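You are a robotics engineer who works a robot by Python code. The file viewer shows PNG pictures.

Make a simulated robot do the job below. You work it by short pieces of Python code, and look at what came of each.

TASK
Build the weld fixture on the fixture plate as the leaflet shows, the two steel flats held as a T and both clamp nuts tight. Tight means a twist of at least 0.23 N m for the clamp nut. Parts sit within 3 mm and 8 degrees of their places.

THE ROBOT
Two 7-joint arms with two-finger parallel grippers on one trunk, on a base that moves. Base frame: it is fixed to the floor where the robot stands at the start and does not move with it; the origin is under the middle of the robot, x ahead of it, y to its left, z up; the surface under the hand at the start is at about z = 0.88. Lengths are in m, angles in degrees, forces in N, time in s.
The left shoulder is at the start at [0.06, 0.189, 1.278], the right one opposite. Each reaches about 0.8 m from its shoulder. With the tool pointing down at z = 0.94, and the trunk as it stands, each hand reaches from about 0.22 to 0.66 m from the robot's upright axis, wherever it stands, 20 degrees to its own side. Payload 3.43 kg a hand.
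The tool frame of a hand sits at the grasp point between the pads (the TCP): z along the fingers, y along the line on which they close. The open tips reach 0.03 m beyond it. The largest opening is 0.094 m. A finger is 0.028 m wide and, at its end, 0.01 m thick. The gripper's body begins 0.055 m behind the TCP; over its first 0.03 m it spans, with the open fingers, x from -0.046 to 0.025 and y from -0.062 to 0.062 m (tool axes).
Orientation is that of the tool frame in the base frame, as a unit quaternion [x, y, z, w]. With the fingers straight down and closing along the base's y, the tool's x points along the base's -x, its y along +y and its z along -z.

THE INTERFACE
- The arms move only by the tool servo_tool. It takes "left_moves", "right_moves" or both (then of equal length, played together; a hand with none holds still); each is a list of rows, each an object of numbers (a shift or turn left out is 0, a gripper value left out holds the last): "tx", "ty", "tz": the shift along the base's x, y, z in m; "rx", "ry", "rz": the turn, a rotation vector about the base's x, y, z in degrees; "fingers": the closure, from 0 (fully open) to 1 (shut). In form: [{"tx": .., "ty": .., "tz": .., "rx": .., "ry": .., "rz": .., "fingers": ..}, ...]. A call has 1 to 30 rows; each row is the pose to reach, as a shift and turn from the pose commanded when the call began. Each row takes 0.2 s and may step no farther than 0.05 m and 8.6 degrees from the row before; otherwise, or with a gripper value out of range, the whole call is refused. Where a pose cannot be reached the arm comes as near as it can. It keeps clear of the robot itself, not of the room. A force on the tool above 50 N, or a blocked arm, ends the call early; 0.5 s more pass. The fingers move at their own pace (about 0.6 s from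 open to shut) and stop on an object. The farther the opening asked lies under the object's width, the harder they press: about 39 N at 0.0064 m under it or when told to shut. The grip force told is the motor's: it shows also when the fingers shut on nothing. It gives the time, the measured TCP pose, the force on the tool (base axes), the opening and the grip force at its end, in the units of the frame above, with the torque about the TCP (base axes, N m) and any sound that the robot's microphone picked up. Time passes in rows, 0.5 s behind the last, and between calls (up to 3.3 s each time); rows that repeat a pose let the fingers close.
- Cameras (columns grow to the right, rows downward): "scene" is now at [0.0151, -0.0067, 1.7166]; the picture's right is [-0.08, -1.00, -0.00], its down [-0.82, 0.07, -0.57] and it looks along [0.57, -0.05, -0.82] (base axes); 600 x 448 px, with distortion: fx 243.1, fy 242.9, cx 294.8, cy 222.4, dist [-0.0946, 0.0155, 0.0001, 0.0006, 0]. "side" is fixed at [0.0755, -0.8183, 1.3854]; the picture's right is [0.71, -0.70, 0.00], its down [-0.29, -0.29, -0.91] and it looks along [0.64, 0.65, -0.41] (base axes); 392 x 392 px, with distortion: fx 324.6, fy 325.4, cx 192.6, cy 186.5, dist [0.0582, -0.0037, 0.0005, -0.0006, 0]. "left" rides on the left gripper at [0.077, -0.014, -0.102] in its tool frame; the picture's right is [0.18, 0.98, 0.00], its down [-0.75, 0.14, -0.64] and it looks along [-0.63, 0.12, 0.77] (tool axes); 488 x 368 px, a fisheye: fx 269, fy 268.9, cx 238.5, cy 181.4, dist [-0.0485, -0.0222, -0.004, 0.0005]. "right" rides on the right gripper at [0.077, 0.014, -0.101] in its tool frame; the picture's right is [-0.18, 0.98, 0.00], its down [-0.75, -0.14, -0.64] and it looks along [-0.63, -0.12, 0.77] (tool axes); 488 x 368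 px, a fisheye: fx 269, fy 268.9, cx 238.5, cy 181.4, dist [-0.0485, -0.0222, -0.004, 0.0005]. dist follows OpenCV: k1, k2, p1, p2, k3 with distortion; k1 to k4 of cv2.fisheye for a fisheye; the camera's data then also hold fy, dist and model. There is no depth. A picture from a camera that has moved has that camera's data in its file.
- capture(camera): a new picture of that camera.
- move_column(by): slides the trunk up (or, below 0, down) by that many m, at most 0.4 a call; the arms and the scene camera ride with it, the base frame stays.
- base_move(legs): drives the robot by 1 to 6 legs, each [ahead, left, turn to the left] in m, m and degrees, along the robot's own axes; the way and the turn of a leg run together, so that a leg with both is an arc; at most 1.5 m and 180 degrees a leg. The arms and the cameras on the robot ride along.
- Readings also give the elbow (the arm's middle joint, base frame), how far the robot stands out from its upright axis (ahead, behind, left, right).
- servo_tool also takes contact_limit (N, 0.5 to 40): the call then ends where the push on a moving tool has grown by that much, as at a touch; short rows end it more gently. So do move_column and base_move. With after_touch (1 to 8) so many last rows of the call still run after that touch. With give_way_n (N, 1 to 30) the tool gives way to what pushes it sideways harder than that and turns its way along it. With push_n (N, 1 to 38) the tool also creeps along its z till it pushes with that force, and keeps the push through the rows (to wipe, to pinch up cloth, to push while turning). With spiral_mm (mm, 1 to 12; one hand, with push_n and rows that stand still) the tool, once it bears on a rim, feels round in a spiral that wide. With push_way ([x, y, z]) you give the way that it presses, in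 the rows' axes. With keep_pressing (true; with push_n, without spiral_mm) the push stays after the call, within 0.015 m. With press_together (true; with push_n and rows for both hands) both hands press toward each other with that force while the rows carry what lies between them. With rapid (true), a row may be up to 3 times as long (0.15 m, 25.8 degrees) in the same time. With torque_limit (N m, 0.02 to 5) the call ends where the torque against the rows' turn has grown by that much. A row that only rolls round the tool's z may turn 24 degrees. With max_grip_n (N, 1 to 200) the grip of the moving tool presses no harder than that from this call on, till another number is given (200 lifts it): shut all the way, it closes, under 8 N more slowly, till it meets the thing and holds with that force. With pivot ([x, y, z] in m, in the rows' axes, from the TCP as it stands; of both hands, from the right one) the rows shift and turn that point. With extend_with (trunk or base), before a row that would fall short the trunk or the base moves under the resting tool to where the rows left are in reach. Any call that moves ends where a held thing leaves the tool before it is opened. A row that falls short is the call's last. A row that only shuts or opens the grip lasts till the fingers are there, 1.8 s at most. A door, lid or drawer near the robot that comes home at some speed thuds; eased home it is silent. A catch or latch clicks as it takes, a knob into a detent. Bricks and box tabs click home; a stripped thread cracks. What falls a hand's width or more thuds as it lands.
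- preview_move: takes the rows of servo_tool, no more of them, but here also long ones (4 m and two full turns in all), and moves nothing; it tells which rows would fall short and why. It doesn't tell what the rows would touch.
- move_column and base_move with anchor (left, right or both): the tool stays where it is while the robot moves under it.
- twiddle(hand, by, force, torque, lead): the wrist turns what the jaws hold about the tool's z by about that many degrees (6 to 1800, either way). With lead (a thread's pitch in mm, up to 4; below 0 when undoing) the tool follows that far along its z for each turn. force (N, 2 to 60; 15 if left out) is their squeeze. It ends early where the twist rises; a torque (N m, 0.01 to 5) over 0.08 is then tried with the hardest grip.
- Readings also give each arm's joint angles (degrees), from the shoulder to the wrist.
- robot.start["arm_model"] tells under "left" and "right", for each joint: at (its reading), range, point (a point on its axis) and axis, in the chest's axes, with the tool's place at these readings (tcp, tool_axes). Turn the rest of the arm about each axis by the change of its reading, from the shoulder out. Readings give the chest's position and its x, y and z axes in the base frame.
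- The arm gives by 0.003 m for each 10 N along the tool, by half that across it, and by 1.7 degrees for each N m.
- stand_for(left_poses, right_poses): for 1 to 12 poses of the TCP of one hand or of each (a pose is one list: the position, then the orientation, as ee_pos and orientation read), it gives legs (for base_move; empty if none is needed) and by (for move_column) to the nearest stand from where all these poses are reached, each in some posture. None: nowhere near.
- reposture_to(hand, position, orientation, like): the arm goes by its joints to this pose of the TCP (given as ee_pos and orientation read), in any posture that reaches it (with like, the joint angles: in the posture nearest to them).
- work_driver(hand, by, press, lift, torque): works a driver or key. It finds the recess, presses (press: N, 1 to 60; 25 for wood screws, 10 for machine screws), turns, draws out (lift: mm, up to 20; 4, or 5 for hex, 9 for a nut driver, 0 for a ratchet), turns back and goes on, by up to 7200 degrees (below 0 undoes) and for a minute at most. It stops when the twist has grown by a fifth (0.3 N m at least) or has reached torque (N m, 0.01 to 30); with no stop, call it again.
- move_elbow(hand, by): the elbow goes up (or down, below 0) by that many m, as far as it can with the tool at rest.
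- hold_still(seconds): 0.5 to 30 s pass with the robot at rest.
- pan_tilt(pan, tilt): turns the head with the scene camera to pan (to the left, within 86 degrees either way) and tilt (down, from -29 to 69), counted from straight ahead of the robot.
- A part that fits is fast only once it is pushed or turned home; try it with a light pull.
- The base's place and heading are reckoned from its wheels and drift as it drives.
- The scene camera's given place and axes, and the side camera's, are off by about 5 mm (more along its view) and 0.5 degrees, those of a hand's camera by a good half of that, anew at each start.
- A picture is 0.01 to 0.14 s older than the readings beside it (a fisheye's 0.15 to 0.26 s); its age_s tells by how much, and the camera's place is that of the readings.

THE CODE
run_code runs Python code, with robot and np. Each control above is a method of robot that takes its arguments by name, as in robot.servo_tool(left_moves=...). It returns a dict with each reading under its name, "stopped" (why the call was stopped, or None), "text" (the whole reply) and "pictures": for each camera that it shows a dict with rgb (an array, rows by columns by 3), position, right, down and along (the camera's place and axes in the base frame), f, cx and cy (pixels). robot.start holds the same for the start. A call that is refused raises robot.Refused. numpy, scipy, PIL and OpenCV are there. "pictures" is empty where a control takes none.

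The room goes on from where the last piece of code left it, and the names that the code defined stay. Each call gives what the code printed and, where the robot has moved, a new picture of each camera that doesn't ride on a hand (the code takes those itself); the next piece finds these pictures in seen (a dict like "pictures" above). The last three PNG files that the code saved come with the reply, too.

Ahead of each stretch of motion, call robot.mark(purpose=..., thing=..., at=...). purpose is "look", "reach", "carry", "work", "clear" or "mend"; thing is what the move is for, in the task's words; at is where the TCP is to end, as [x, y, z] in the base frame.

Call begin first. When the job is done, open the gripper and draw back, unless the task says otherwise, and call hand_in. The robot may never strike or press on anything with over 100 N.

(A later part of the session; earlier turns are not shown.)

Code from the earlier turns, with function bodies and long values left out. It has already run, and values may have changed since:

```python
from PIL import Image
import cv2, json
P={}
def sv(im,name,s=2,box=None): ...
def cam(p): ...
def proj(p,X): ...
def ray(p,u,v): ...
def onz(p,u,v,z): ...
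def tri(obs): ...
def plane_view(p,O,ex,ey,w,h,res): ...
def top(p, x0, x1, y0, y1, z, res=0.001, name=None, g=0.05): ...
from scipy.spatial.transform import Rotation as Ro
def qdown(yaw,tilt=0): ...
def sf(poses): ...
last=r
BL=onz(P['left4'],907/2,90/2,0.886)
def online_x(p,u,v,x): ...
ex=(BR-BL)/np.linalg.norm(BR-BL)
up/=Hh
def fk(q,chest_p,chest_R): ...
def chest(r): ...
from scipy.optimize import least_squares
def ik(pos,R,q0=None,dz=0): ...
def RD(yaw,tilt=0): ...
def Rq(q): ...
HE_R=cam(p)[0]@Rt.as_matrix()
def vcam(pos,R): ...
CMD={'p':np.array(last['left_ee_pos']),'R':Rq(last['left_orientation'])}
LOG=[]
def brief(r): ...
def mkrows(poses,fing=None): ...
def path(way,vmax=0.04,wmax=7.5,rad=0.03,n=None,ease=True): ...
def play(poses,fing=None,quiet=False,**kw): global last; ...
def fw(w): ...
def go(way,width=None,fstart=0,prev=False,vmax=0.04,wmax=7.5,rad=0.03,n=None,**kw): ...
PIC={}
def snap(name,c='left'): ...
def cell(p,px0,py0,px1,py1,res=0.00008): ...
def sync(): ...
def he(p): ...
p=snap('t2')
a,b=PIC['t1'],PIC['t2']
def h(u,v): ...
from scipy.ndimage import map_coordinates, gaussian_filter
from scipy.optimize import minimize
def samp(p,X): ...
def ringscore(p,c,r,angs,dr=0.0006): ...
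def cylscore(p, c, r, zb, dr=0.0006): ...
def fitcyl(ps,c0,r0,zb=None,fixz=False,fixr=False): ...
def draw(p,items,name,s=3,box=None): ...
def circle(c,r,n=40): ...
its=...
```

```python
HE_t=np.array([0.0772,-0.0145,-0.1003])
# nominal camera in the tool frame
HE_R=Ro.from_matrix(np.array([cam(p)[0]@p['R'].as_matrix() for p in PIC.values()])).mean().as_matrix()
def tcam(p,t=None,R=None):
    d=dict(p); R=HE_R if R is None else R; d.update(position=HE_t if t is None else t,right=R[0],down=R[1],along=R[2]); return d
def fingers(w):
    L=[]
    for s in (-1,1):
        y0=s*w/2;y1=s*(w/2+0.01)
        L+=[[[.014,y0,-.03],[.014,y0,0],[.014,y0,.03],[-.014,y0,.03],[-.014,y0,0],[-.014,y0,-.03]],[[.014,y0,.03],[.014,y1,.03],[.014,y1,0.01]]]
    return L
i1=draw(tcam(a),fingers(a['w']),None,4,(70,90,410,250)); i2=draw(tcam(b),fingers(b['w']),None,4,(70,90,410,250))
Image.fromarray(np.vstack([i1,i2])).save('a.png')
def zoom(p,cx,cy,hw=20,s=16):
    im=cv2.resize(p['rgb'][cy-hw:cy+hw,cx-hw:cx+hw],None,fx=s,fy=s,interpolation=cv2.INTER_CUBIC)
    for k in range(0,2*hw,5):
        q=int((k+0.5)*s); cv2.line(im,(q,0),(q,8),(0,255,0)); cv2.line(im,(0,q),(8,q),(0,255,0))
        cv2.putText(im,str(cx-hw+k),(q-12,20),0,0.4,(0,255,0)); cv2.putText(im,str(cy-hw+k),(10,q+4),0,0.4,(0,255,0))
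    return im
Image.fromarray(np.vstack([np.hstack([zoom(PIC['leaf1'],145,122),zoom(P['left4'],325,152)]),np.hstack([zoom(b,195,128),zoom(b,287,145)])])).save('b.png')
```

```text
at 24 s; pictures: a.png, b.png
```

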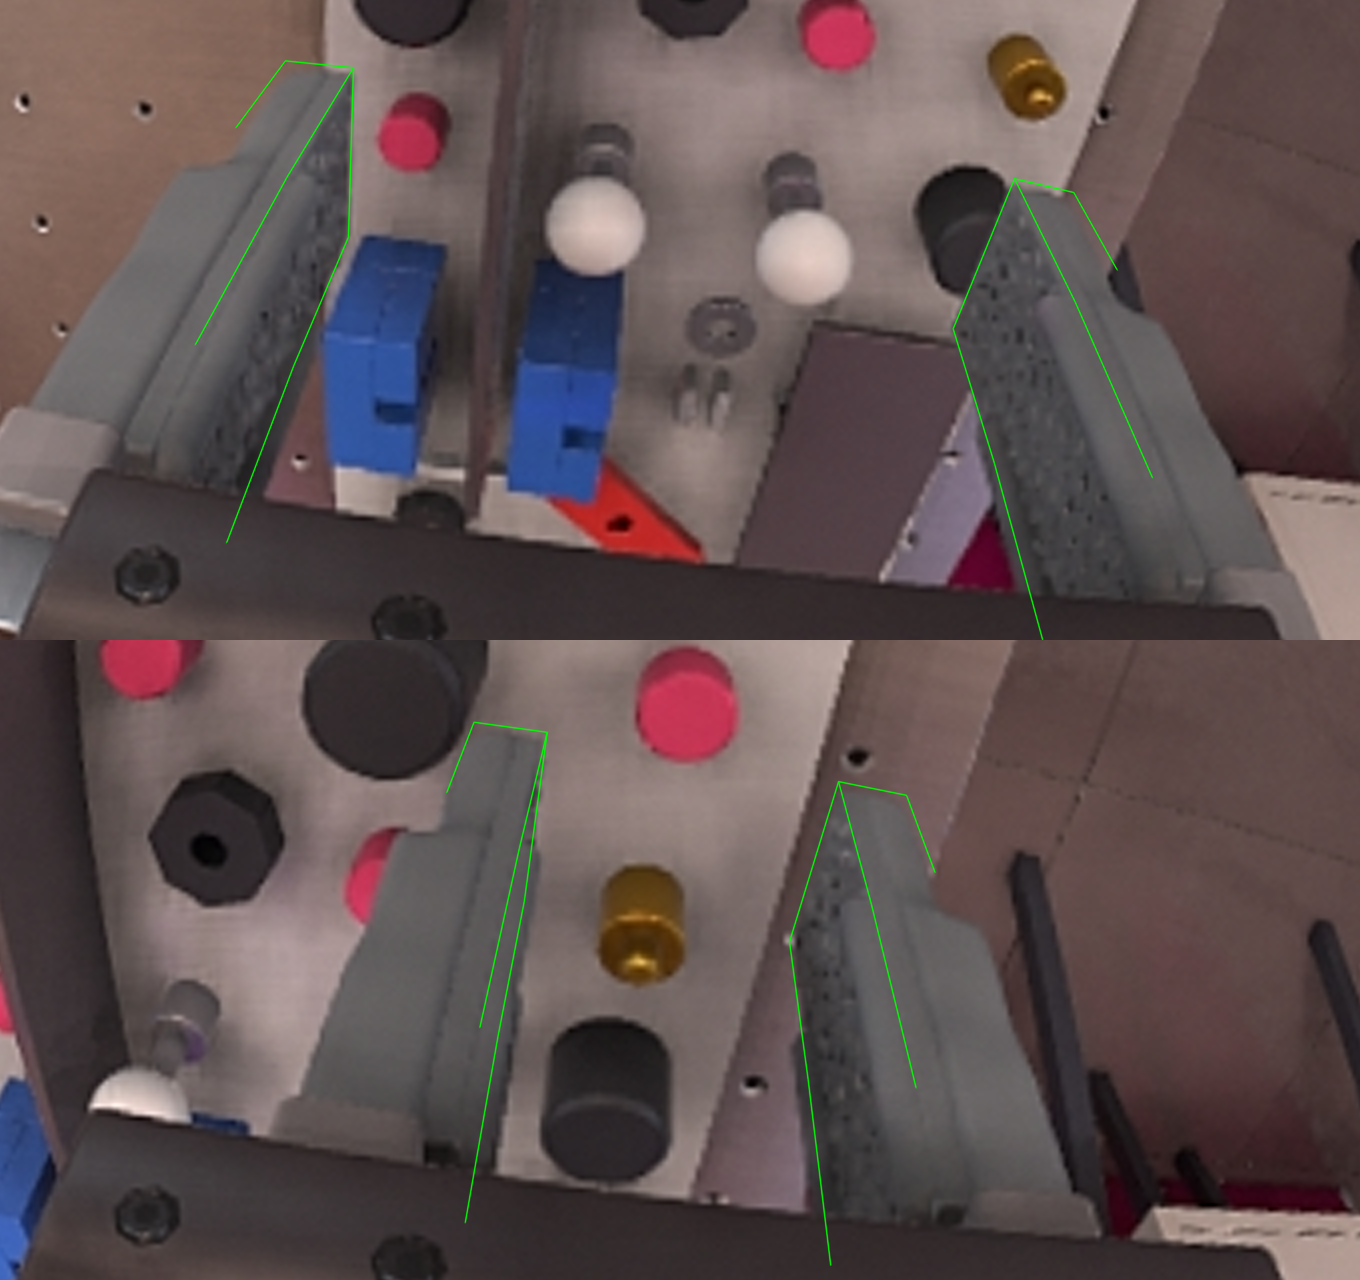

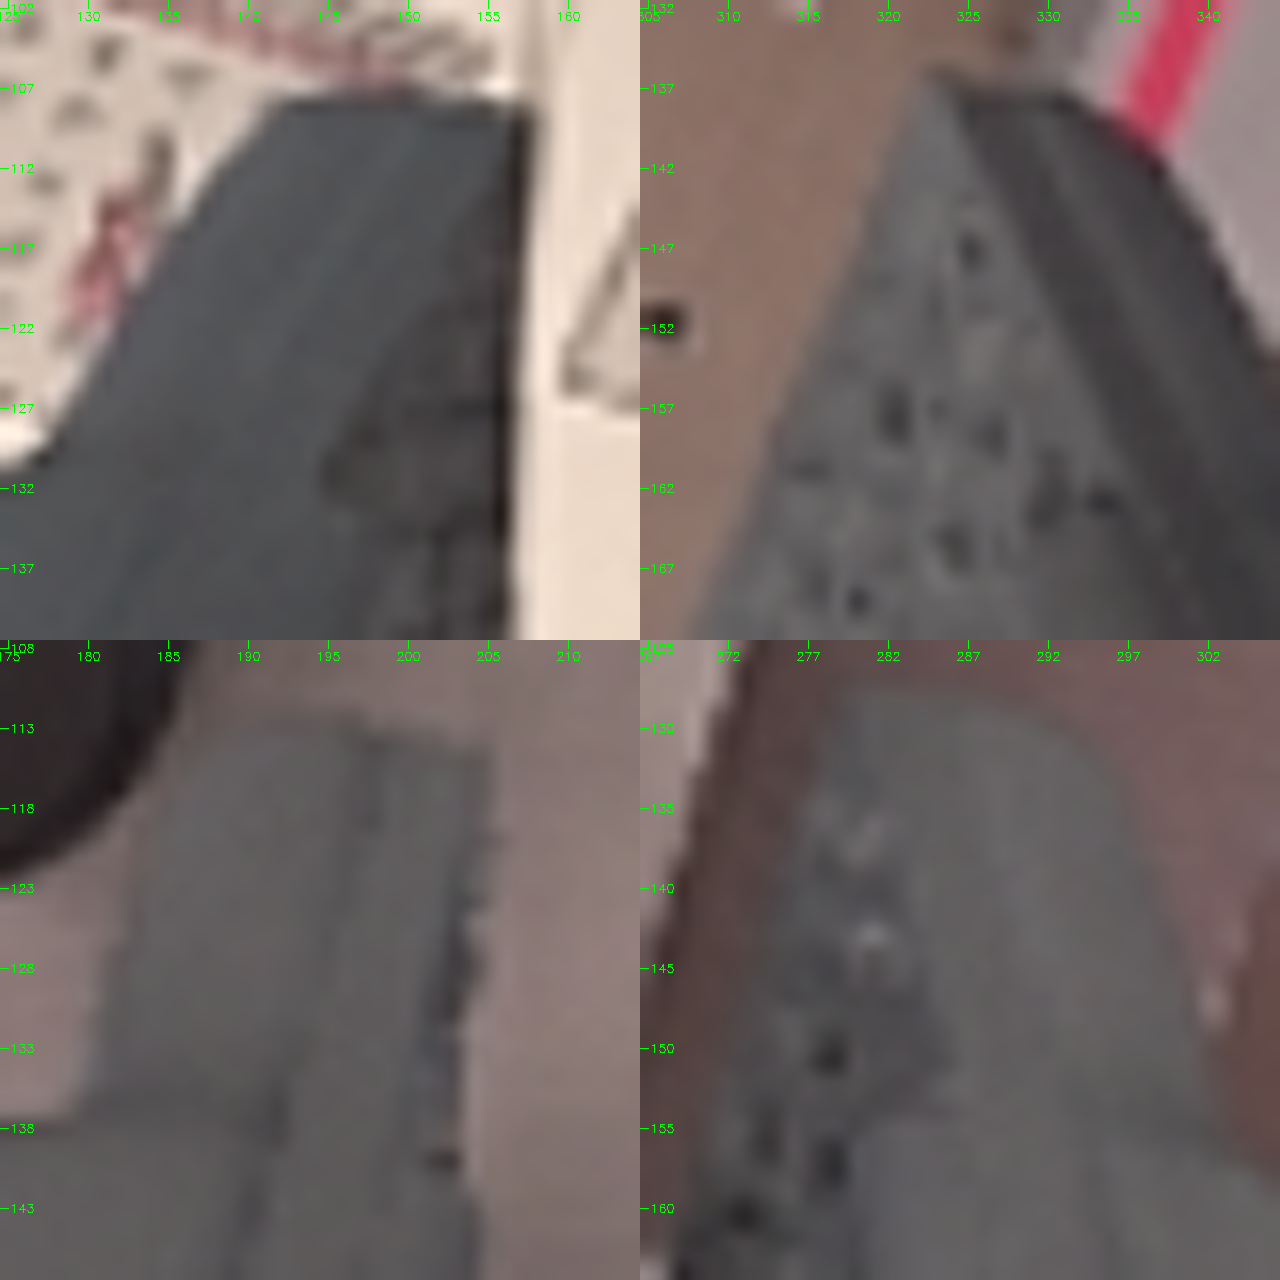

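```python
def tcpc(p):
    R=Ro.from_matrix(cam(p)[0].T@HE_R); return p['position']-R.apply(HE_t),R
_snap=snap
def snap(name,c='left',s=True):
    p=_snap(name,c)
    if c=='left':
        p['tc'],p['Rc']=tcpc(p)
        if s: CMD['p'],CMD['R']=p['tc'].copy(),p['Rc']
    return p
p=snap('t2'); print(p['tc'].round(4),p['tcp'])
ZT=0.8965
go([([0.3201,-0.2113,ZT+0.0325],RD(90))],width=0.032,vmax=0.025)
p=snap('g1'); print(p['tc'].round(4),p['tcp'])
c,r_,s=fitcyl([p],[0.3201,-0.2113,0.9098],0.009,ZT,fixz=True); print(c.round(4),r_, 'in tool',(p['Rc'].inv().apply(c-p['tc'])*1000).round(1))
draw(p,[circle(c,r_),circle(np.r_[c[:2],ZT],r_)],'a.png',4,(110,40,380,240));
```

```text
[ 0.3225 -0.2126  0.9868] [ 0.3215 -0.2131  0.9869]
t 24.9 pos [0.3185, -0.2108, 0.9263] yaw 90.2 z [ 0.    -0.006 -1.   ] F [-0.6, -0.2, -0.2] M [0.03, 0.0, 0.02] w 0.0322 g 0.0 stop None
  >> left joints allow a turn about the tool's z of: [140.0, -210.0]
[ 0.3182 -0.2104  0.9279] [ 0.3185 -0.2108  0.9263]
[ 0.3187 -0.214   0.9098] 0.008618640249346379 in tool [ 3.5 -0.5 18.1]
at 25 s; pictures: scene, side, a.png
```

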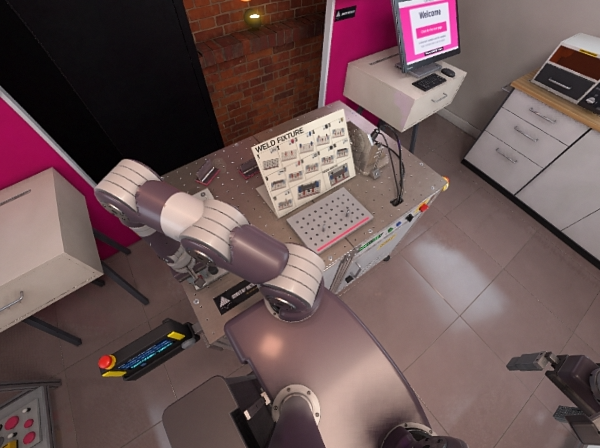

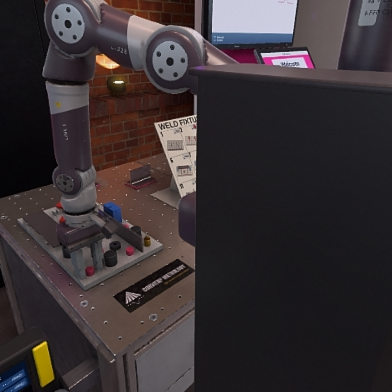

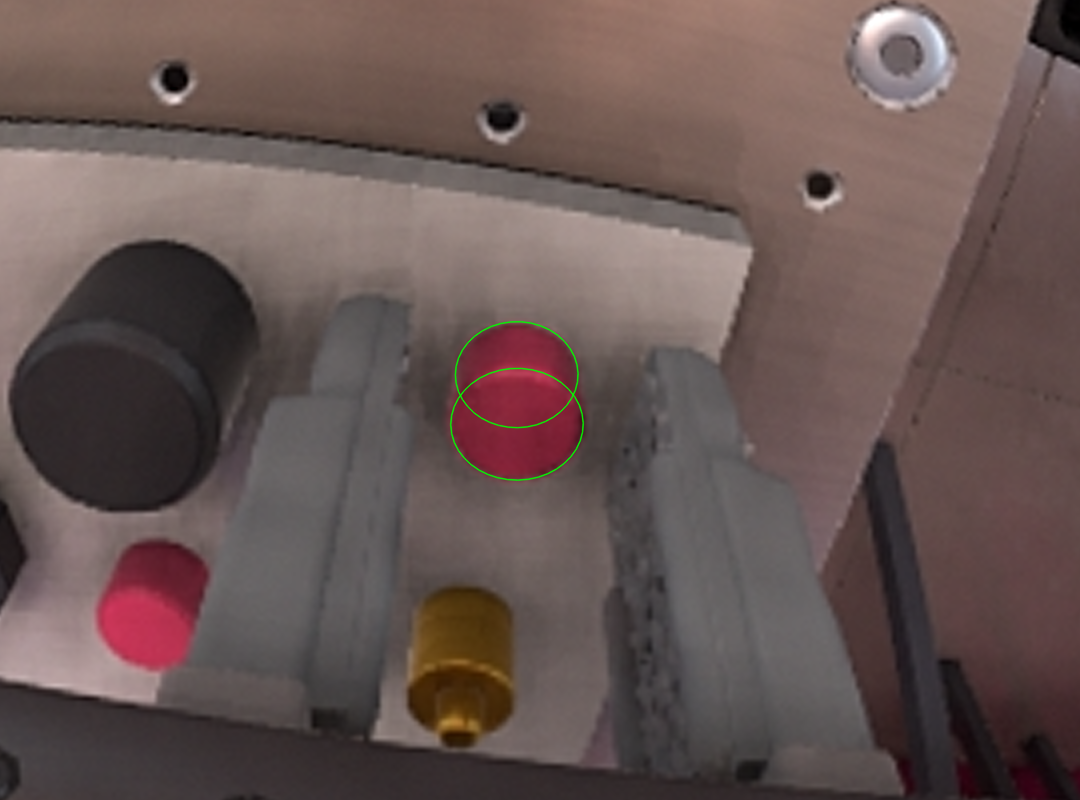

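```python
def blob(p,X,rad=0.0028,search=0.006,res=0.00025):
    """dark disc near X on the plane z=X[2]; returns the 3D point and the contrast"""
    hw=search+2*rad; n=int(2*hw/res)
    im=plane_view(p,[X[0]-hw,X[1]+hw,X[2]],[1,0,0],[0,-1,0],2*hw,2*hw,res).astype(np.float32).mean(-1)
    k=int(1.7*rad/res); yy,xx=np.mgrid[-k:k+1,-k:k+1]; rr=np.hypot(xx,yy)*res
    T=np.clip((rr-rad)/0.0006+0.5,0,1).astype(np.float32)
    m=cv2.matchTemplate(im,T,cv2.TM_CCOEFF_NORMED); _,mx,_,(u,v)=cv2.minMaxLoc(m)
    if u in(0,m.shape[1]-1) or v in (0,m.shape[0]-1): return None,0
    du=0.5*(m[v,u-1]-m[v,u+1])/(m[v,u-1]-2*m[v,u]+m[v,u+1]); dv=0.5*(m[v-1,u]-m[v+1,u])/(m[v-1,u]-2*m[v,u]+m[v+1,u])
    return np.array([X[0]-hw+(u+k+du)*res,X[1]+hw-(v+k+dv)*res,X[2]]),mx
def inview(p,X,mg=6):
    u,v=proj(p,np.array(X))
    if not(mg<u<487-mg and mg<v<367): return False
    if v>205+(u-92)*0.115-mg: return False
    return np.hypot(u-238.5,v-181.4)<255
l4=dict(P['left4']); l4['tcp']=np.array([0.8585,-0.5631,1.2014]); PIC['l4']=l4
TH={}
for k in ['l4','leaf1','t1','t2','g1']:
    p=PIC[k]; TH[k]=[]; its=[]
    for i in range(0,18):
        for j in range(-3,10):
            X=np.array([0.2800+i*0.0488,-0.2459+j*0.0488,0.8825])
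            if not inview(p,X): continue
            if 0.285<X[0]<0.515 and -0.24<X[1]<0.17: continue
            if 0.68<X[0]<1.1 and -0.38<X[1]<0.05: continue
            Y,s=blob(p,X,0.0022,0.008)
            if s>0.6: TH[k].append((i,j,proj(p,Y),Y)); its.append(circle(Y,0.003))
    print(k,[(i,j,tuple(((Y-[0.28+i*.0488,-0.2459+j*.0488,0])[:2]*1000).round(1).tolist())) for i,j,_,Y in TH[k]])
    TH[k+'im']=draw(p,its,None,1.6,(0,0,488,250))
Image.fromarray(np.vstack([np.hstack([TH['l4im'],TH['leaf1im']]),np.hstack([TH['t1im'],TH['t2im']]),np.hstack([TH['g1im'],TH['g1im']*0])])).save('a.png')
```

```text
l4 [(8, 0, (-3.6, 7.4)), (8, 1, (-8.5, -8.0)), (10, -3, (-0.2, -5.5)), (11, -3, (0.5, -7.4)), (13, -3, (7.6, -1.4)), (13, 7, (8.1, 8.7)), (15, -3, (1.3, -0.4)), (16, -3, (1.7, -0.6)), (16, 7, (2.4, -3.1)), (16, 8, (-7.1, -8.3)), (17, -2, (4.4, 0.3)), (17, -1, (6.7, -7.5)), (17, 1, (3.8, -3.4)), (17, 3, (-1.2, -3.1))]
leaf1 [(0, 4, (6.5, 3.3)), (0, 5, (-5.5, 0.4)), (0, 6, (5.8, -6.5)), (0, 7, (0.2, -6.9)), (1, 9, (1.2, -4.5)), (2, 9, (-8.1, 8.4)), (3, 9, (-7.1, -4.8)), (4, 9, (-5.9, -3.3)), (5, 5, (8.2, 5.0)), (5, 7, (7.0, 5.8)), (5, 9, (0.3, -0.5)), (6, 5, (8.5, 4.4)), (6, 7, (6.9, -7.0)), (6, 8, (-8.7, -7.3)), (7, 9, (4.4, 7.6)), (8, 4, (7.1, 7.8)), (8, 6, (-6.3, -1.1)), (8, 7, (0.3, -1.2)), (8, 8, (-0.3, 7.0)), (8, 9, (-2.1, 4.4)), (9, 7, (6.7, 7.4)), (9, 9, (6.2, 1.3)), (10, 8, (6.4, 8.0)), (11, 7, (4.0, 8.2)), (11, 8, (4.7, 2.1)), (11, 9, (-4.5, -0.0)), (12, 7, (-8.5, -3.8)), (14, 9, (3.5, -4.5)), (15, 7, (4.1, 5.8)), (15, 8, (-1.1, -4.0)), (15, 9, (6.5, 0.7)), (16, 8, (-3.4, 7.8)), (16, 9, (-0.6, -7.2)), (17, 5, (4.9, -1.7)), (17, 6, (-2.0, -7.3)), (17, 7, (7.2, 5.0)), (17, 8, (8.2, -6.0))]
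t1 [(0, -1, (0.3, -0.7)), (0, 0, (0.4, -1.0)), (0, 1, (0.1, -1.0)), (0, 2, (0.2, -0.8)), (0, 3, (7.2, 2.9)), (0, 4, (-3.2, -0.6)), (0, 5, (0.2, -1.8)), (1, 0, (0.5, -0.4)), (2, 0, (0.4, -0.3)), (3, 0, (0.3, -0.1)), (5, 1, (0.4, 0.2)), (5, 2, (0.0, -0.2)), (5, 6, (-0.5, -2.3)), (6, 1, (0.2, 0.0)), (6, 2, (-0.2, 0.3)), (6, 3, (-0.3, -0.2)), (7, 0, (0.4, 0.5)), (7, 1, (0.0, 0.3)), (7, 2, (-0.1, -0.0)), (7, 3, (-0.8, 0.0)), (7, 4, (-0.6, -0.6)), (7, 5, (-1.1, -1.2)), (8, 0, (0.2, 0.7)), (8, 1, (-0.2, 0.6)), (8, 2, (-0.6, 0.5)), (8, 3, (-1.1, -0.1)), (8, 4, (-1.0, -0.7)), (8, 5, (-1.5, -1.1)), (8, 6, (-0.9, -2.5))]
t2 [(0, -1, (0.1, -0.1)), (0, 0, (0.1, -0.5)), (0, 1, (-0.0, -0.6)), (0, 2, (-1.1, -4.5)), (0, 3, (0.3, -1.5)), (1, 0, (-0.1, -0.2)), (2, 0, (-0.2, -0.3)), (3, 0, (-0.6, -0.2)), (4, 0, (-0.7, -0.0)), (5, 0, (-0.6, 0.3)), (5, 1, (-0.8, -0.0)), (5, 2, (-0.9, -0.4)), (5, 3, (-0.9, -1.0)), (6, 1, (-0.7, -0.0)), (6, 2, (-1.0, -0.3)), (6, 3, (-0.7, -0.4)), (7, 3, (-1.0, -0.3)), (7, 4, (-1.6, -0.9))]
g1 [(0, -1, (0.0, 0.5)), (0, 0, (0.1, -1.6)), (1, 0, (-1.8, -1.5)), (2, 0, (-3.7, -1.6)), (3, 0, (-5.7, -1.3)), (4, 0, (-7.7, -1.3))]
at 25 s; pictures: a.png
```

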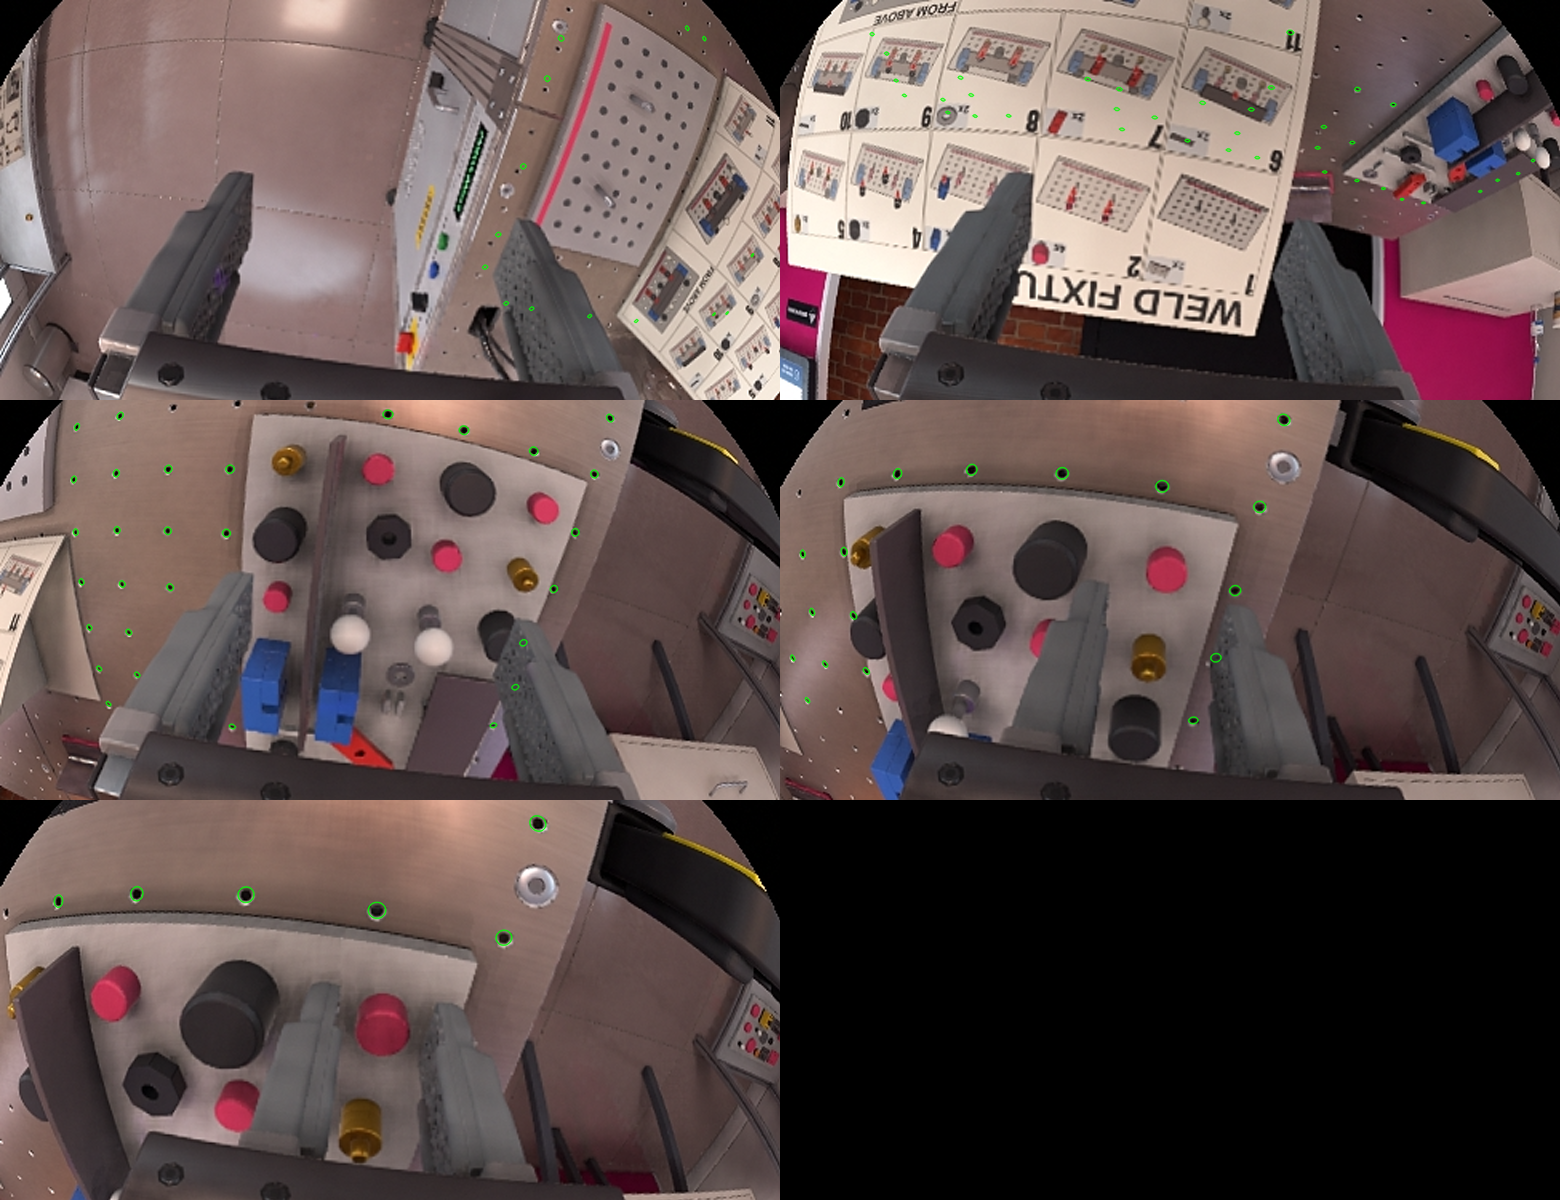

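```python
p2=snap('g1b'); p=PIC['g1']
print(p['position'],p2['position'],p['age_s'],p2['age_s'])
for k in ['g1','g1b']:
    q=PIC[k]; out=[]
    for i in range(5):
        X=np.array([0.2800+i*0.0475,-0.247,0.8825]); Y,s=blob(q,X,0.0022,0.008); out.append((Y[:2]*1000).round(1).tolist())
    print(k,out)
print(np.abs(p['rgb'].astype(int)-p2['rgb']).mean())
sv(seen['side'],'a.png',12,(55,225,135,290))
```

```text
[ 0.3329 -0.287   1.0286] [ 0.3329 -0.287   1.0286] 0.178 0.178
g1 [[280.1, -247.5], [327.0, -247.4], [373.9, -247.5], [420.7, -247.2], [467.5, -247.2]]
g1b [[280.1, -247.5], [327.0, -247.4], [373.9, -247.5], [420.7, -247.2], [467.5, -247.2]]
1.5416258315514373
at 25 s; pictures: a.png
```

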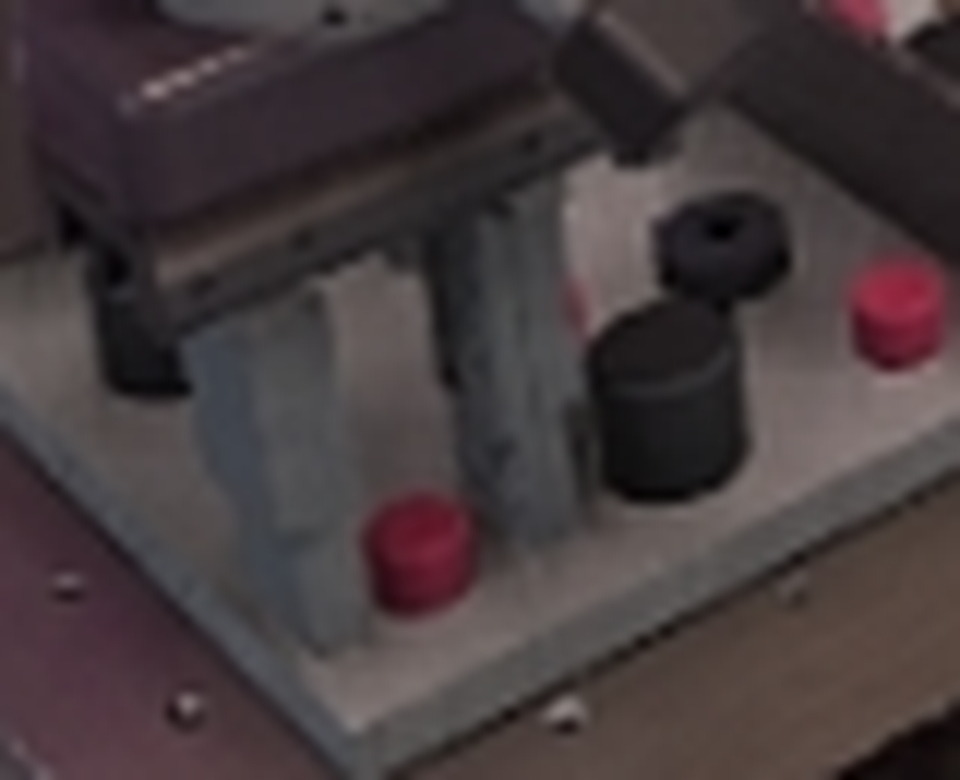

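```python
last=robot.hold_still(seconds=0.5); brief(last)
q=snap('g1c'); out=[]
for i in range(5):
    X=np.array([0.2800+i*0.0475,-0.247,0.8825]); Y,s=blob(q,X,0.0022,0.008); out.append((Y[:2]*1000).round(1).tolist())
print(out,q['position'],q['age_s'],q['tc'])
```

```text
t 25.4 pos [0.3186, -0.2107, 0.9278] yaw 90.2 z [-0.003 -0.003 -1.   ] F [-0.3, -0.2, 0.3] M [0.02, 0.03, 0.01] w 0.0322 g 0.1 stop None
[[278.6, -247.5], [326.5, -247.5], [374.6, -247.3], [422.5, -247.2], [470.4, -247.1]] [ 0.3331 -0.2873  1.0291] 0.187 [ 0.31831768 -0.21050945  0.92852727]
at 25 s; pictures: scene, side
```

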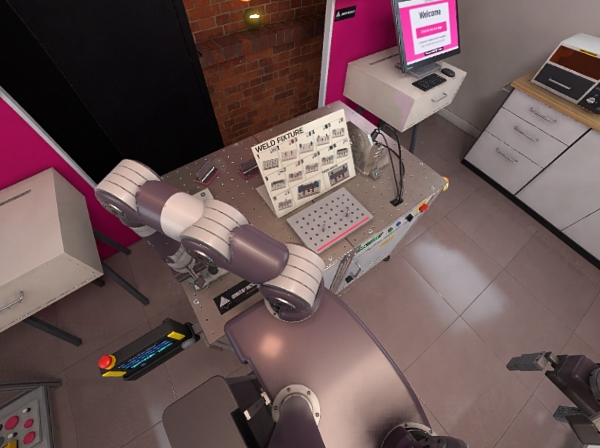

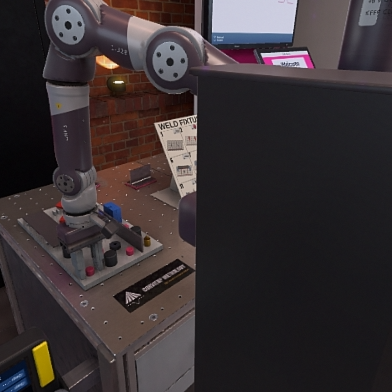

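```python
def setpose(p,v):
    R,t,_,_=cam(p); R2=R@Ro.from_rotvec(v[3:]).as_matrix().T
    d=dict(p); d.update(position=t+v[:3],right=R2[0],down=R2[1],along=R2[2]); return d
def pnp(p,X,uv,sp=0.004,sr=0.3,px=0.3):
    X=np.array(X);uv=np.array(uv)
    f=lambda v:np.r_[((proj(setpose(p,v),X)-uv)/px).ravel(),v[:3]/sp,np.degrees(v[3:])/sr]
    s=least_squares(f,np.zeros(6),loss='soft_l1',x_scale=1e-3); q=setpose(p,s.x)
    return q,s.x,np.linalg.norm(proj(q,X)-uv,axis=1)
obs={}
obs['t1']=[(i,j,uv) for i,j,uv,Y in TH['t1'] if (i,j) not in [(0,3),(0,4)]]
obs['t2']=[(i,j,uv) for i,j,uv,Y in TH['t2'] if (i,j) not in [(0,2)]]
q=PIC['g1c']; obs['g1c']=[]
for i,j in [(0,-1),(0,0),(1,0),(2,0),(3,0),(4,0)]:
    Y,s=blob(q,np.array([0.2786+i*0.048,-0.2474+j*0.048,0.8825]),0.0022,0.006); obs['g1c'].append((i,j,proj(q,Y)))
q=PIC['l4']; obs['l4']=[]; 
for i in range(8,19):
  for j in (-3,):
    X=np.array([0.281+i*0.05,-0.396,0.874])
    if not inview(q,X): continue
    Y,s=blob(q,X,0.0022,0.008); print(i,j,None if Y is None else Y.round(4),round(s,2))
    if s>0.6: obs['l4'].append((i,j,proj(q,Y)))
for k in ['t1','t2','g1c']:
    X=[[0.279+i*0.05,-0.2465+j*0.05,0.876] for i,j,_ in obs[k]]
    q,v,e=pnp(PIC[k],X,[o[2] for o in obs[k]]); PIC[k+'r']=q
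    print(k,(v[:3]*1000).round(1),np.degrees(v[3:]).round(2),e.mean().round(2),e.max().round(2))
```

```text
10 -3 [ 0.7807 -0.3947  0.874 ] 0.89
11 -3 [ 0.8311 -0.395   0.874 ] 0.9
12 -3 [ 0.8833 -0.3945  0.874 ] 0.89
13 -3 [ 0.9328 -0.3952  0.874 ] 0.9
14 -3 [ 0.9812 -0.3964  0.874 ] 0.81
15 -3 [ 1.0323 -0.3946  0.874 ] 0.87
16 -3 [ 1.0811 -0.3963  0.874 ] 0.69
17 -3 [ 1.1326 -0.3962  0.874 ] 0.82
18 -3 [ 1.1797 -0.3951  0.874 ] 0.85
t1 [ 1.7 -2.3  0.2] [ 0.34 -0.09 -0.17] 0.18 0.77
t2 [ 1.  -2.1 -0.6] [ 0.14  0.13 -0.05] 0.13 0.28
g1c [ 2.8 -0.9 -0.3] [ 0.03  0.02 -0.06] 0.13 0.28
at 25 s; pictures: none, as the robot has not moved
```

```python
a,b,c3=PIC['t1r'],PIC['t2r'],PIC['g1cr']
for n,pa,pb in [('cornerL',(733,100),(572,151)),('cornerR',(316,17),(80,122)),('nut hole',(486,174),(245,285))]:
    X,e=tri([(a,*h(*pa)),(b,*h(*pb))]); print(n,X.round(4),e)
def fitcyl2(ps,c0,r0,zb):
    c0=np.array(c0,float); v=np.zeros(5)
    un=lambda v:(c0+v[:3]*1e-3,r0+v[3]*1e-3,zb+v[4]*1e-3)
    for dr in (0.0012,0.0008,0.0005):
        f=lambda v:-sum(cylscore(p,*un(v),dr) for p in ps)
        v=minimize(f,v,method='Nelder-Mead',options=dict(initial_simplex=v+np.vstack([np.zeros(5),np.eye(5)*0.7]),xatol=0.02,fatol=1e-3)).x
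    return un(v)
its=[]
for n,c,r in [('pA',(0.321,-0.211,0.904),0.0092),('pC',(0.429,-0.211,0.904),0.0092),('k2',(0.375,-0.211,0.917),0.015),('br1',(0.321,-0.161,0.911),0.0085)]:
    c,r,zb=fitcyl2([a,b,c3],c,r,0.891); print(n,c.round(4),round(r,4),round(zb,4)); its+=[circle(c,r),circle(np.r_[c[:2],zb],r)]
    if n=='pA':
        t,R=tcpc(c3); print('in tool',(R.inv().apply(c-t)*1000).round(1),t.round(4))
draw(c3,its,'a.png',4,(30,40,350,240));
```

```text
cornerL [ 0.2919 -0.2405  0.8921] [array([0.1, 0.1]), array([-0.1, -0.2])]
cornerR [ 0.5122 -0.239   0.891 ] [array([0. , 0.2]), array([-0.1, -0.2])]
nut hole [ 0.4136 -0.1674  0.906 ] [array([-0. , -0.1]), array([0. , 0.1])]
pA [ 0.3203 -0.2111  0.9054] 0.0093 0.8923
in tool [-0.3  0.7 22.8] [ 0.3211 -0.2113  0.9282]
pC [ 0.4279 -0.2111  0.9059] 0.0092 0.8928
k2 [ 0.3743 -0.2111  0.9184] 0.015 0.8925
br1 [ 0.3201 -0.1608  0.9116] 0.0086 0.8915
at 25 s; pictures: a.png
```

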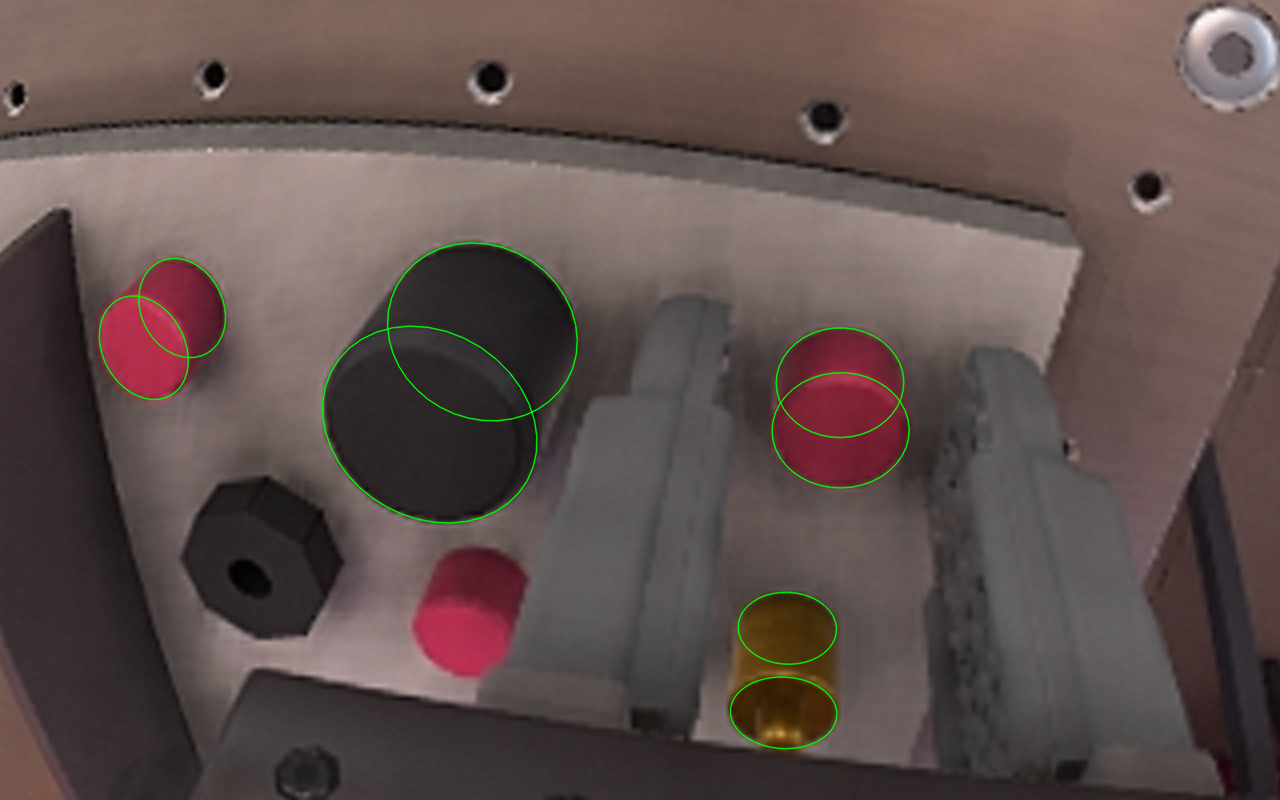

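```python
ZT=0.892; ZTAB=0.876
def rel(d,dR=None): return (CMD['p']+np.array(d,float),CMD['R'] if dR is None else dR*CMD['R'])
def grip(w=0,n=1,**kw): return play([(CMD['p'].copy(),CMD['R'])]*n,[fw(w)]*n,**kw)
def settle():
    global last
    last=robot.hold_still(seconds=0.5); LOG.append(last['text']); return last
t=rel([-0.0007,0,-0.0035])
play([t,t],[fw(0.026),1.0])
p=snap('g1d',s=False)
robot.mark(purpose="carry",thing="pink rest button",at=[0.796,-0.241,0.927])
play([rel([0,0,z]) for z in (0.004,0.010,0.018,0.028)])
q=snap('g1e',s=False)
Image.fromarray(np.hstack([draw(p,[],None,4,(160,60,330,220)),draw(q,[],None,4,(160,60,330,220))])).save('a.png')
```

```text
t 26.1 pos [0.3178, -0.2098, 0.9253] yaw 90.2 z [ 0.    -0.006 -1.   ] F [1.0, -0.1, 4.7] M [-0.02, -0.08, -0.02] w 0.0175 g 39.1 stop None
  >> left joints allow a turn about the tool's z of: [140.0, -210.0]
t 27.3 pos [0.3191, -0.2102, 0.9525] yaw 90.2 z [ 0.    -0.003 -1.   ] F [0.4, 0.2, -0.4] M [-0.04, -0.01, -0.01] w 0.0175 g 38.6 stop None
  >> left joints allow a turn about the tool's z of: [140.0, -210.0]
at 27 s; pictures: scene, side, a.png
```

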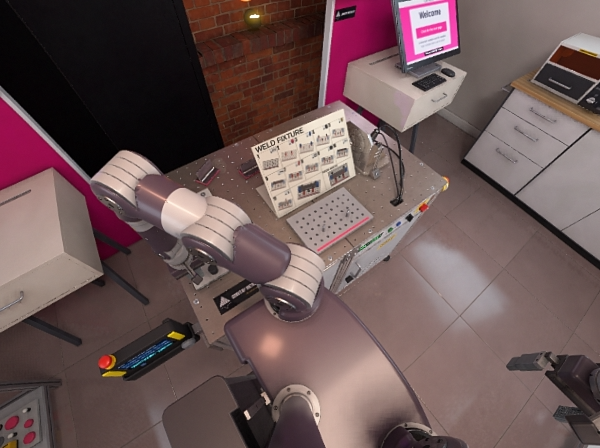

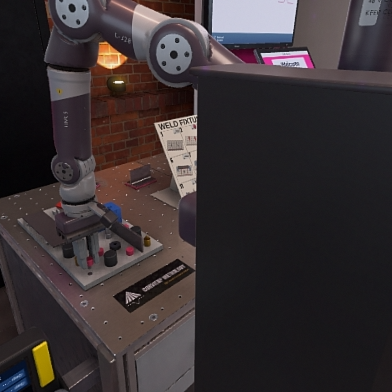

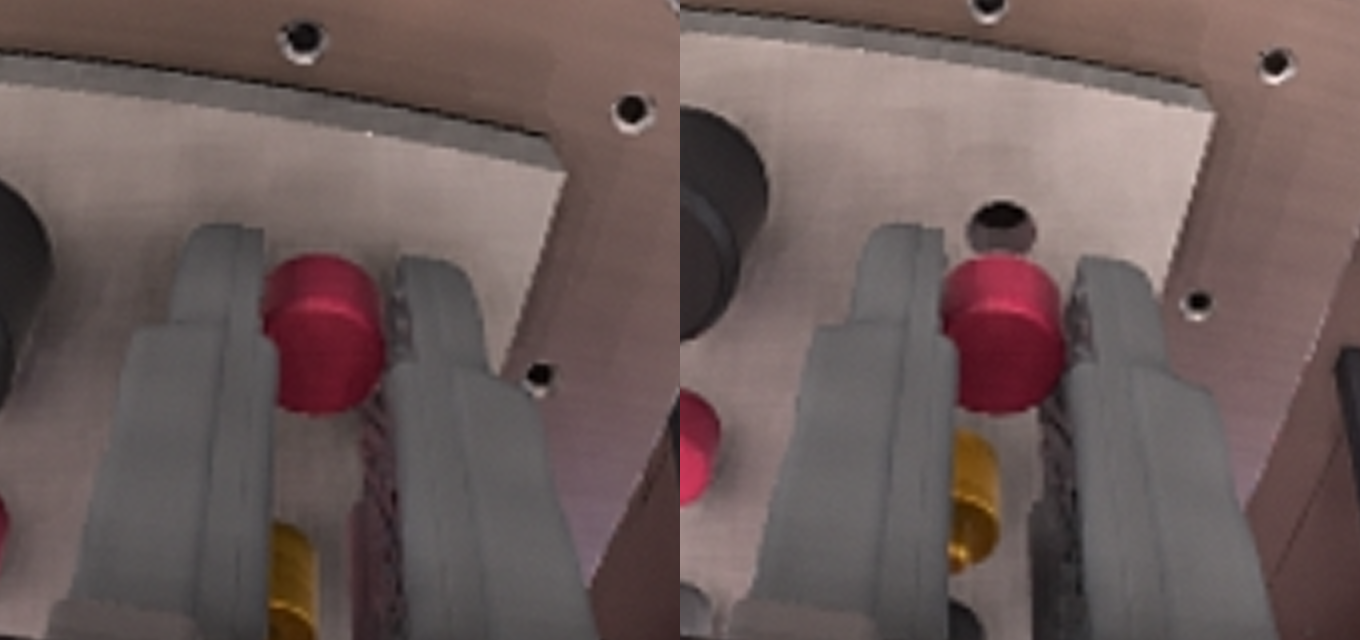

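```python
sv(seen['side'],'b.png',14,(60,235,125,285))
go([([0.3195,-0.212,0.99],RD(90)),([0.55,-0.235,1.015],RD(90)),([0.7964,-0.2407,0.99],RD(90))],vmax=0.045)
settle(); p=snap('p1'); print(p['tc'].round(4),p['tcp'])
sv(p,'a.png',2.5,(0,0,488,260))
```

```text
t 31.4 pos [0.7978, -0.242, 0.9886] yaw 90.2 z [ 0.001  0.001 -1.   ] F [0.0, 0.2, 0.4] M [0.0, 0.03, 0.01] w 0.0175 g 39.0 stop None
  >> left joints allow a turn about the tool's z of: [220.0, -120.0]
[ 0.797  -0.242   0.9881] [ 0.7977 -0.2416  0.9884]
at 32 s; pictures: scene, side, b.png, a.png
```

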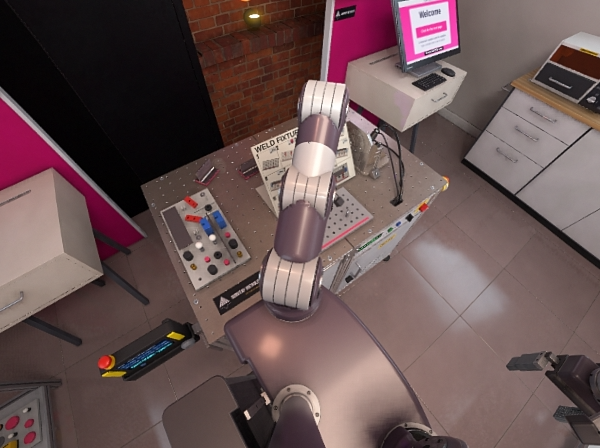

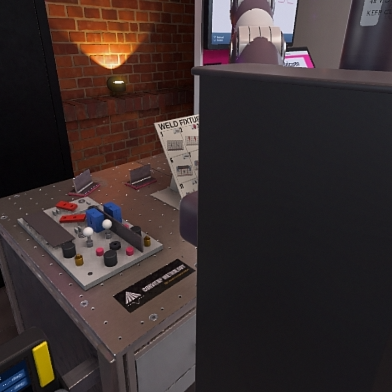

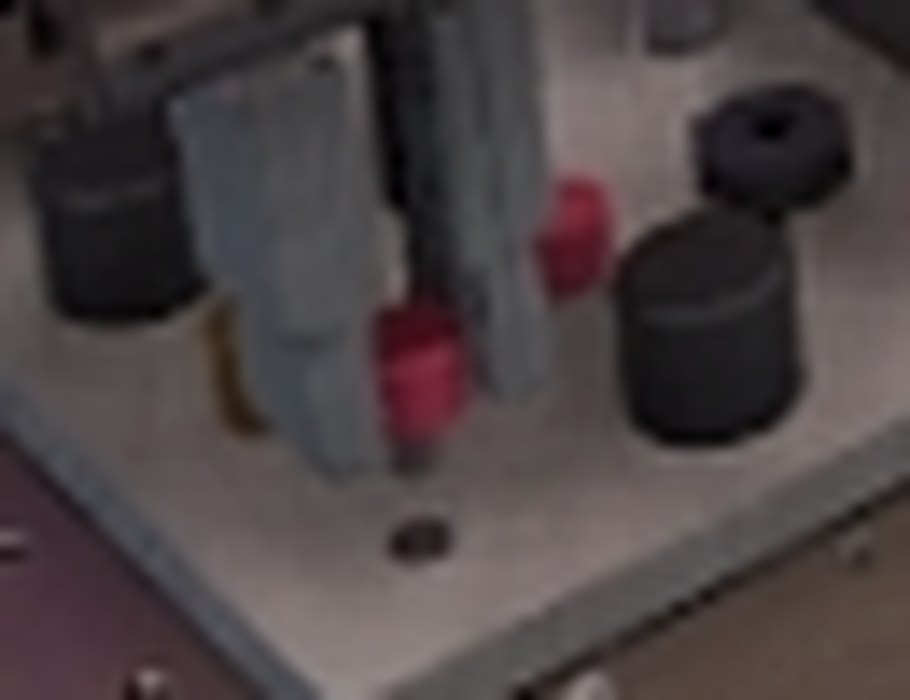

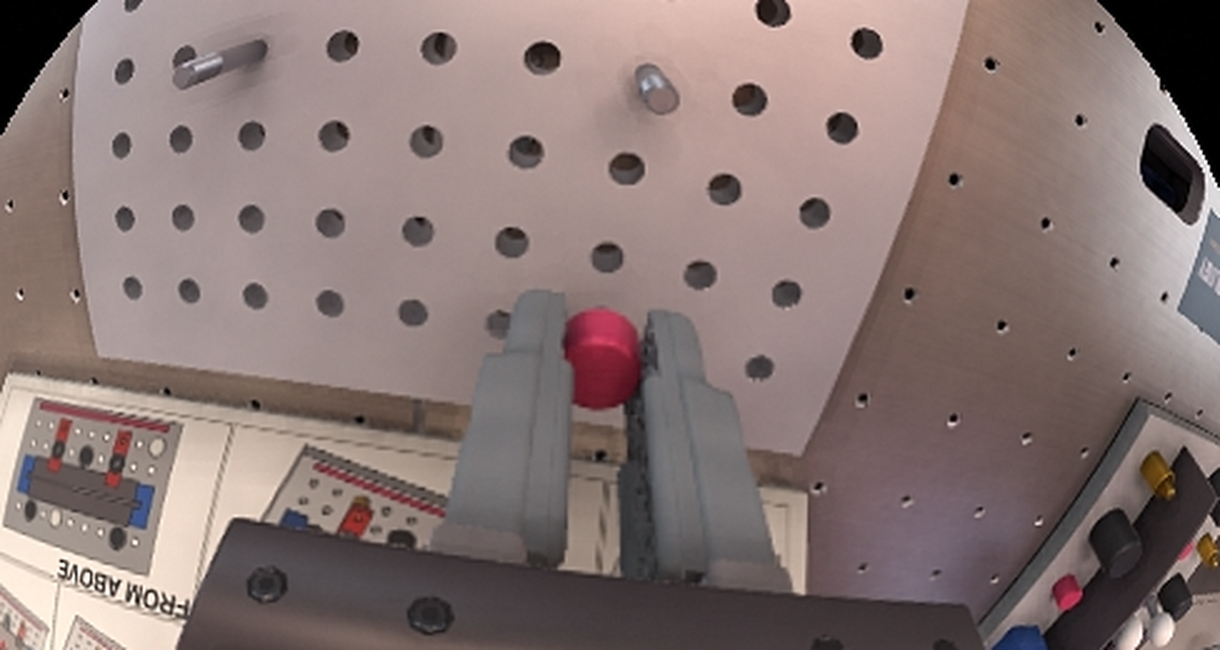

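```python
PL=dict(x=0.7364,y=-0.3307,z=0.894,a=0.0)
def hole(c,r,PLx=None):
    d=PLx or PL; ca,sa=np.cos(np.radians(d['a'])),np.sin(np.radians(d['a'])); u,v=(c-1)*0.03,(r-1)*0.03
    return np.array([d['x']+ca*u-sa*v,d['y']+sa*u+ca*v,d['z']])
def fingermask(p):
    w=p['w']; m=np.zeros((368,488),np.uint8); c=tcam(p)
    for s in(-1,1):
        for (z0,z1,hx,th) in [(0.006,0.031,0.015,0.011),(-0.06,0.009,0.019,0.019)]:
            pts=np.array([[x,s*(w/2+y),z] for x in(-hx,hx) for y in(-0.001,th) for z in np.linspace(z0,z1,4)])
            cv2.fillConvexPoly(m,cv2.convexHull(np.int32(proj(c,pts))),1)
    return cv2.dilate(m,np.ones((5,5)))
def free(p,X,r,m):
    if not inview(p,X): return False
    uv=np.int32(proj(p,circle(X,r,8)).round())
    if uv.min()<0 or uv[:,0].max()>487 or uv[:,1].max()>367: return False
    return not m[uv[:,1],uv[:,0]].any()
def holefit(p,X,r0=0.0048):
    Y,s=blob(p,X,r0,0.004,0.0003)
    if Y is None or s<0.7: return None
    angs=np.linspace(0,2*np.pi,36,endpoint=False); d=np.stack([np.cos(angs),np.sin(angs),0*angs],1)
    rs=np.arange(r0-0.002,r0+0.0024,0.0001)
    for it in range(2):
        g=samp(p,Y+rs[None,:,None]*d[:,None,:]).mean(-1)
        gr=gaussian_filter(g,(0,2),order=(0,1),mode='nearest'); rr=rs[np.argmax(gr,1)]
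        A=np.c_[d[:,:2],np.ones(36)]; w=np.ones(36)
        for k in range(4):
            sol=np.linalg.lstsq(A*w[:,None],rr*w,rcond=None)[0]; e=rr-A@sol; w=1/np.sqrt(1+(e/0.0002)**2)
        Y=Y+np.r_[sol[:2],0]
    return Y,sol[2],np.std(e)
USED={(3,2),(7,2)}
def plateobs(p):
    m=fingermask(p); O=[]
    for c in range(1,10):
        for r in range(1,6):
            if (c,r) in USED: continue
            X=hole(c,r)
            if not free(p,X,0.0055,m): continue
            o=holefit(p,X)
            if o and o[2]<0.00035 and abs(o[1]-0.0048)<0.0006: O.append((c,r,proj(p,o[0]),o[1]))
    return O
def tableobs(p,rng=range(0,19)):
    m=fingermask(p); O=[]
    for i in rng:
        for j in range(-3,10):
            X=np.array([0.279+i*0.05,-0.2465+j*0.05,ZTAB])
            if not free(p,X,0.005,m): continue
            if 0.285<X[0]<0.52 and -0.242<X[1]<0.17: continue
            if 0.70<X[0]<1.015 and -0.37<X[1]<0.5: continue
            if X[0]>0.67 and X[1]>-0.15: continue
            d=p['position']-X
            if d[2]/np.linalg.norm(d)<0.5: continue
            Y,s=blob(p,X,0.0022,0.005)
            if s>0.75: O.append((i,j,proj(p,Y)))
    return O
p=PIC['p1']; O=plateobs(p); T=tableobs(p); print(len(O),len(T),np.mean([o[3] for o in O]))
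def f(v):
    d=dict(x=v[6],y=v[7],z=v[8],a=v[9]); q=setpose(p,v[:6])
    return np.r_[np.ravel([proj(q,hole(c,r,d))-uv for c,r,uv,_ in O])/0.15,np.ravel([proj(q,np.array([0.279+i*0.05,-0.2465+j*0.05,ZTAB]))-uv for i,j,uv in T])/0.3,v[:3]/0.004,np.degrees(v[3:6])/0.3]
s=least_squares(f,np.r_[np.zeros(6),0.7364,-0.3307,0.894,0],loss='soft_l1',x_scale=1e-3)
print((s.x[:3]*1000).round(1),np.degrees(s.x[3:6]).round(2),s.x[6:].round(4),np.abs(s.fun[:2*len(O)]).mean()*.15,np.abs(s.fun[2*len(O):-6]).mean()*.3)
PL=dict(zip('xyza',s.x[6:])); q=setpose(p,s.x[:6]); PIC['p1r']=q
draw(q,[circle(hole(c,r),0.0048) for c in range(1,10) for r in range(1,6)],'a.png',3,(0,0,488,240))
Image.fromarray(plane_view(q,BL+up*0.10+ex*0.24,ex,-up,0.18,0.10,0.00015)).save('b.png')
```

```text
30 20 0.005160138430682578
[ 1.2 -3.2 -0.1] [ 0.19  0.09 -0.13] [ 0.7346 -0.331   0.8947  0.0184] 0.0756262172984009 0.16626799312935672
at 32 s; pictures: a.png, b.png
```

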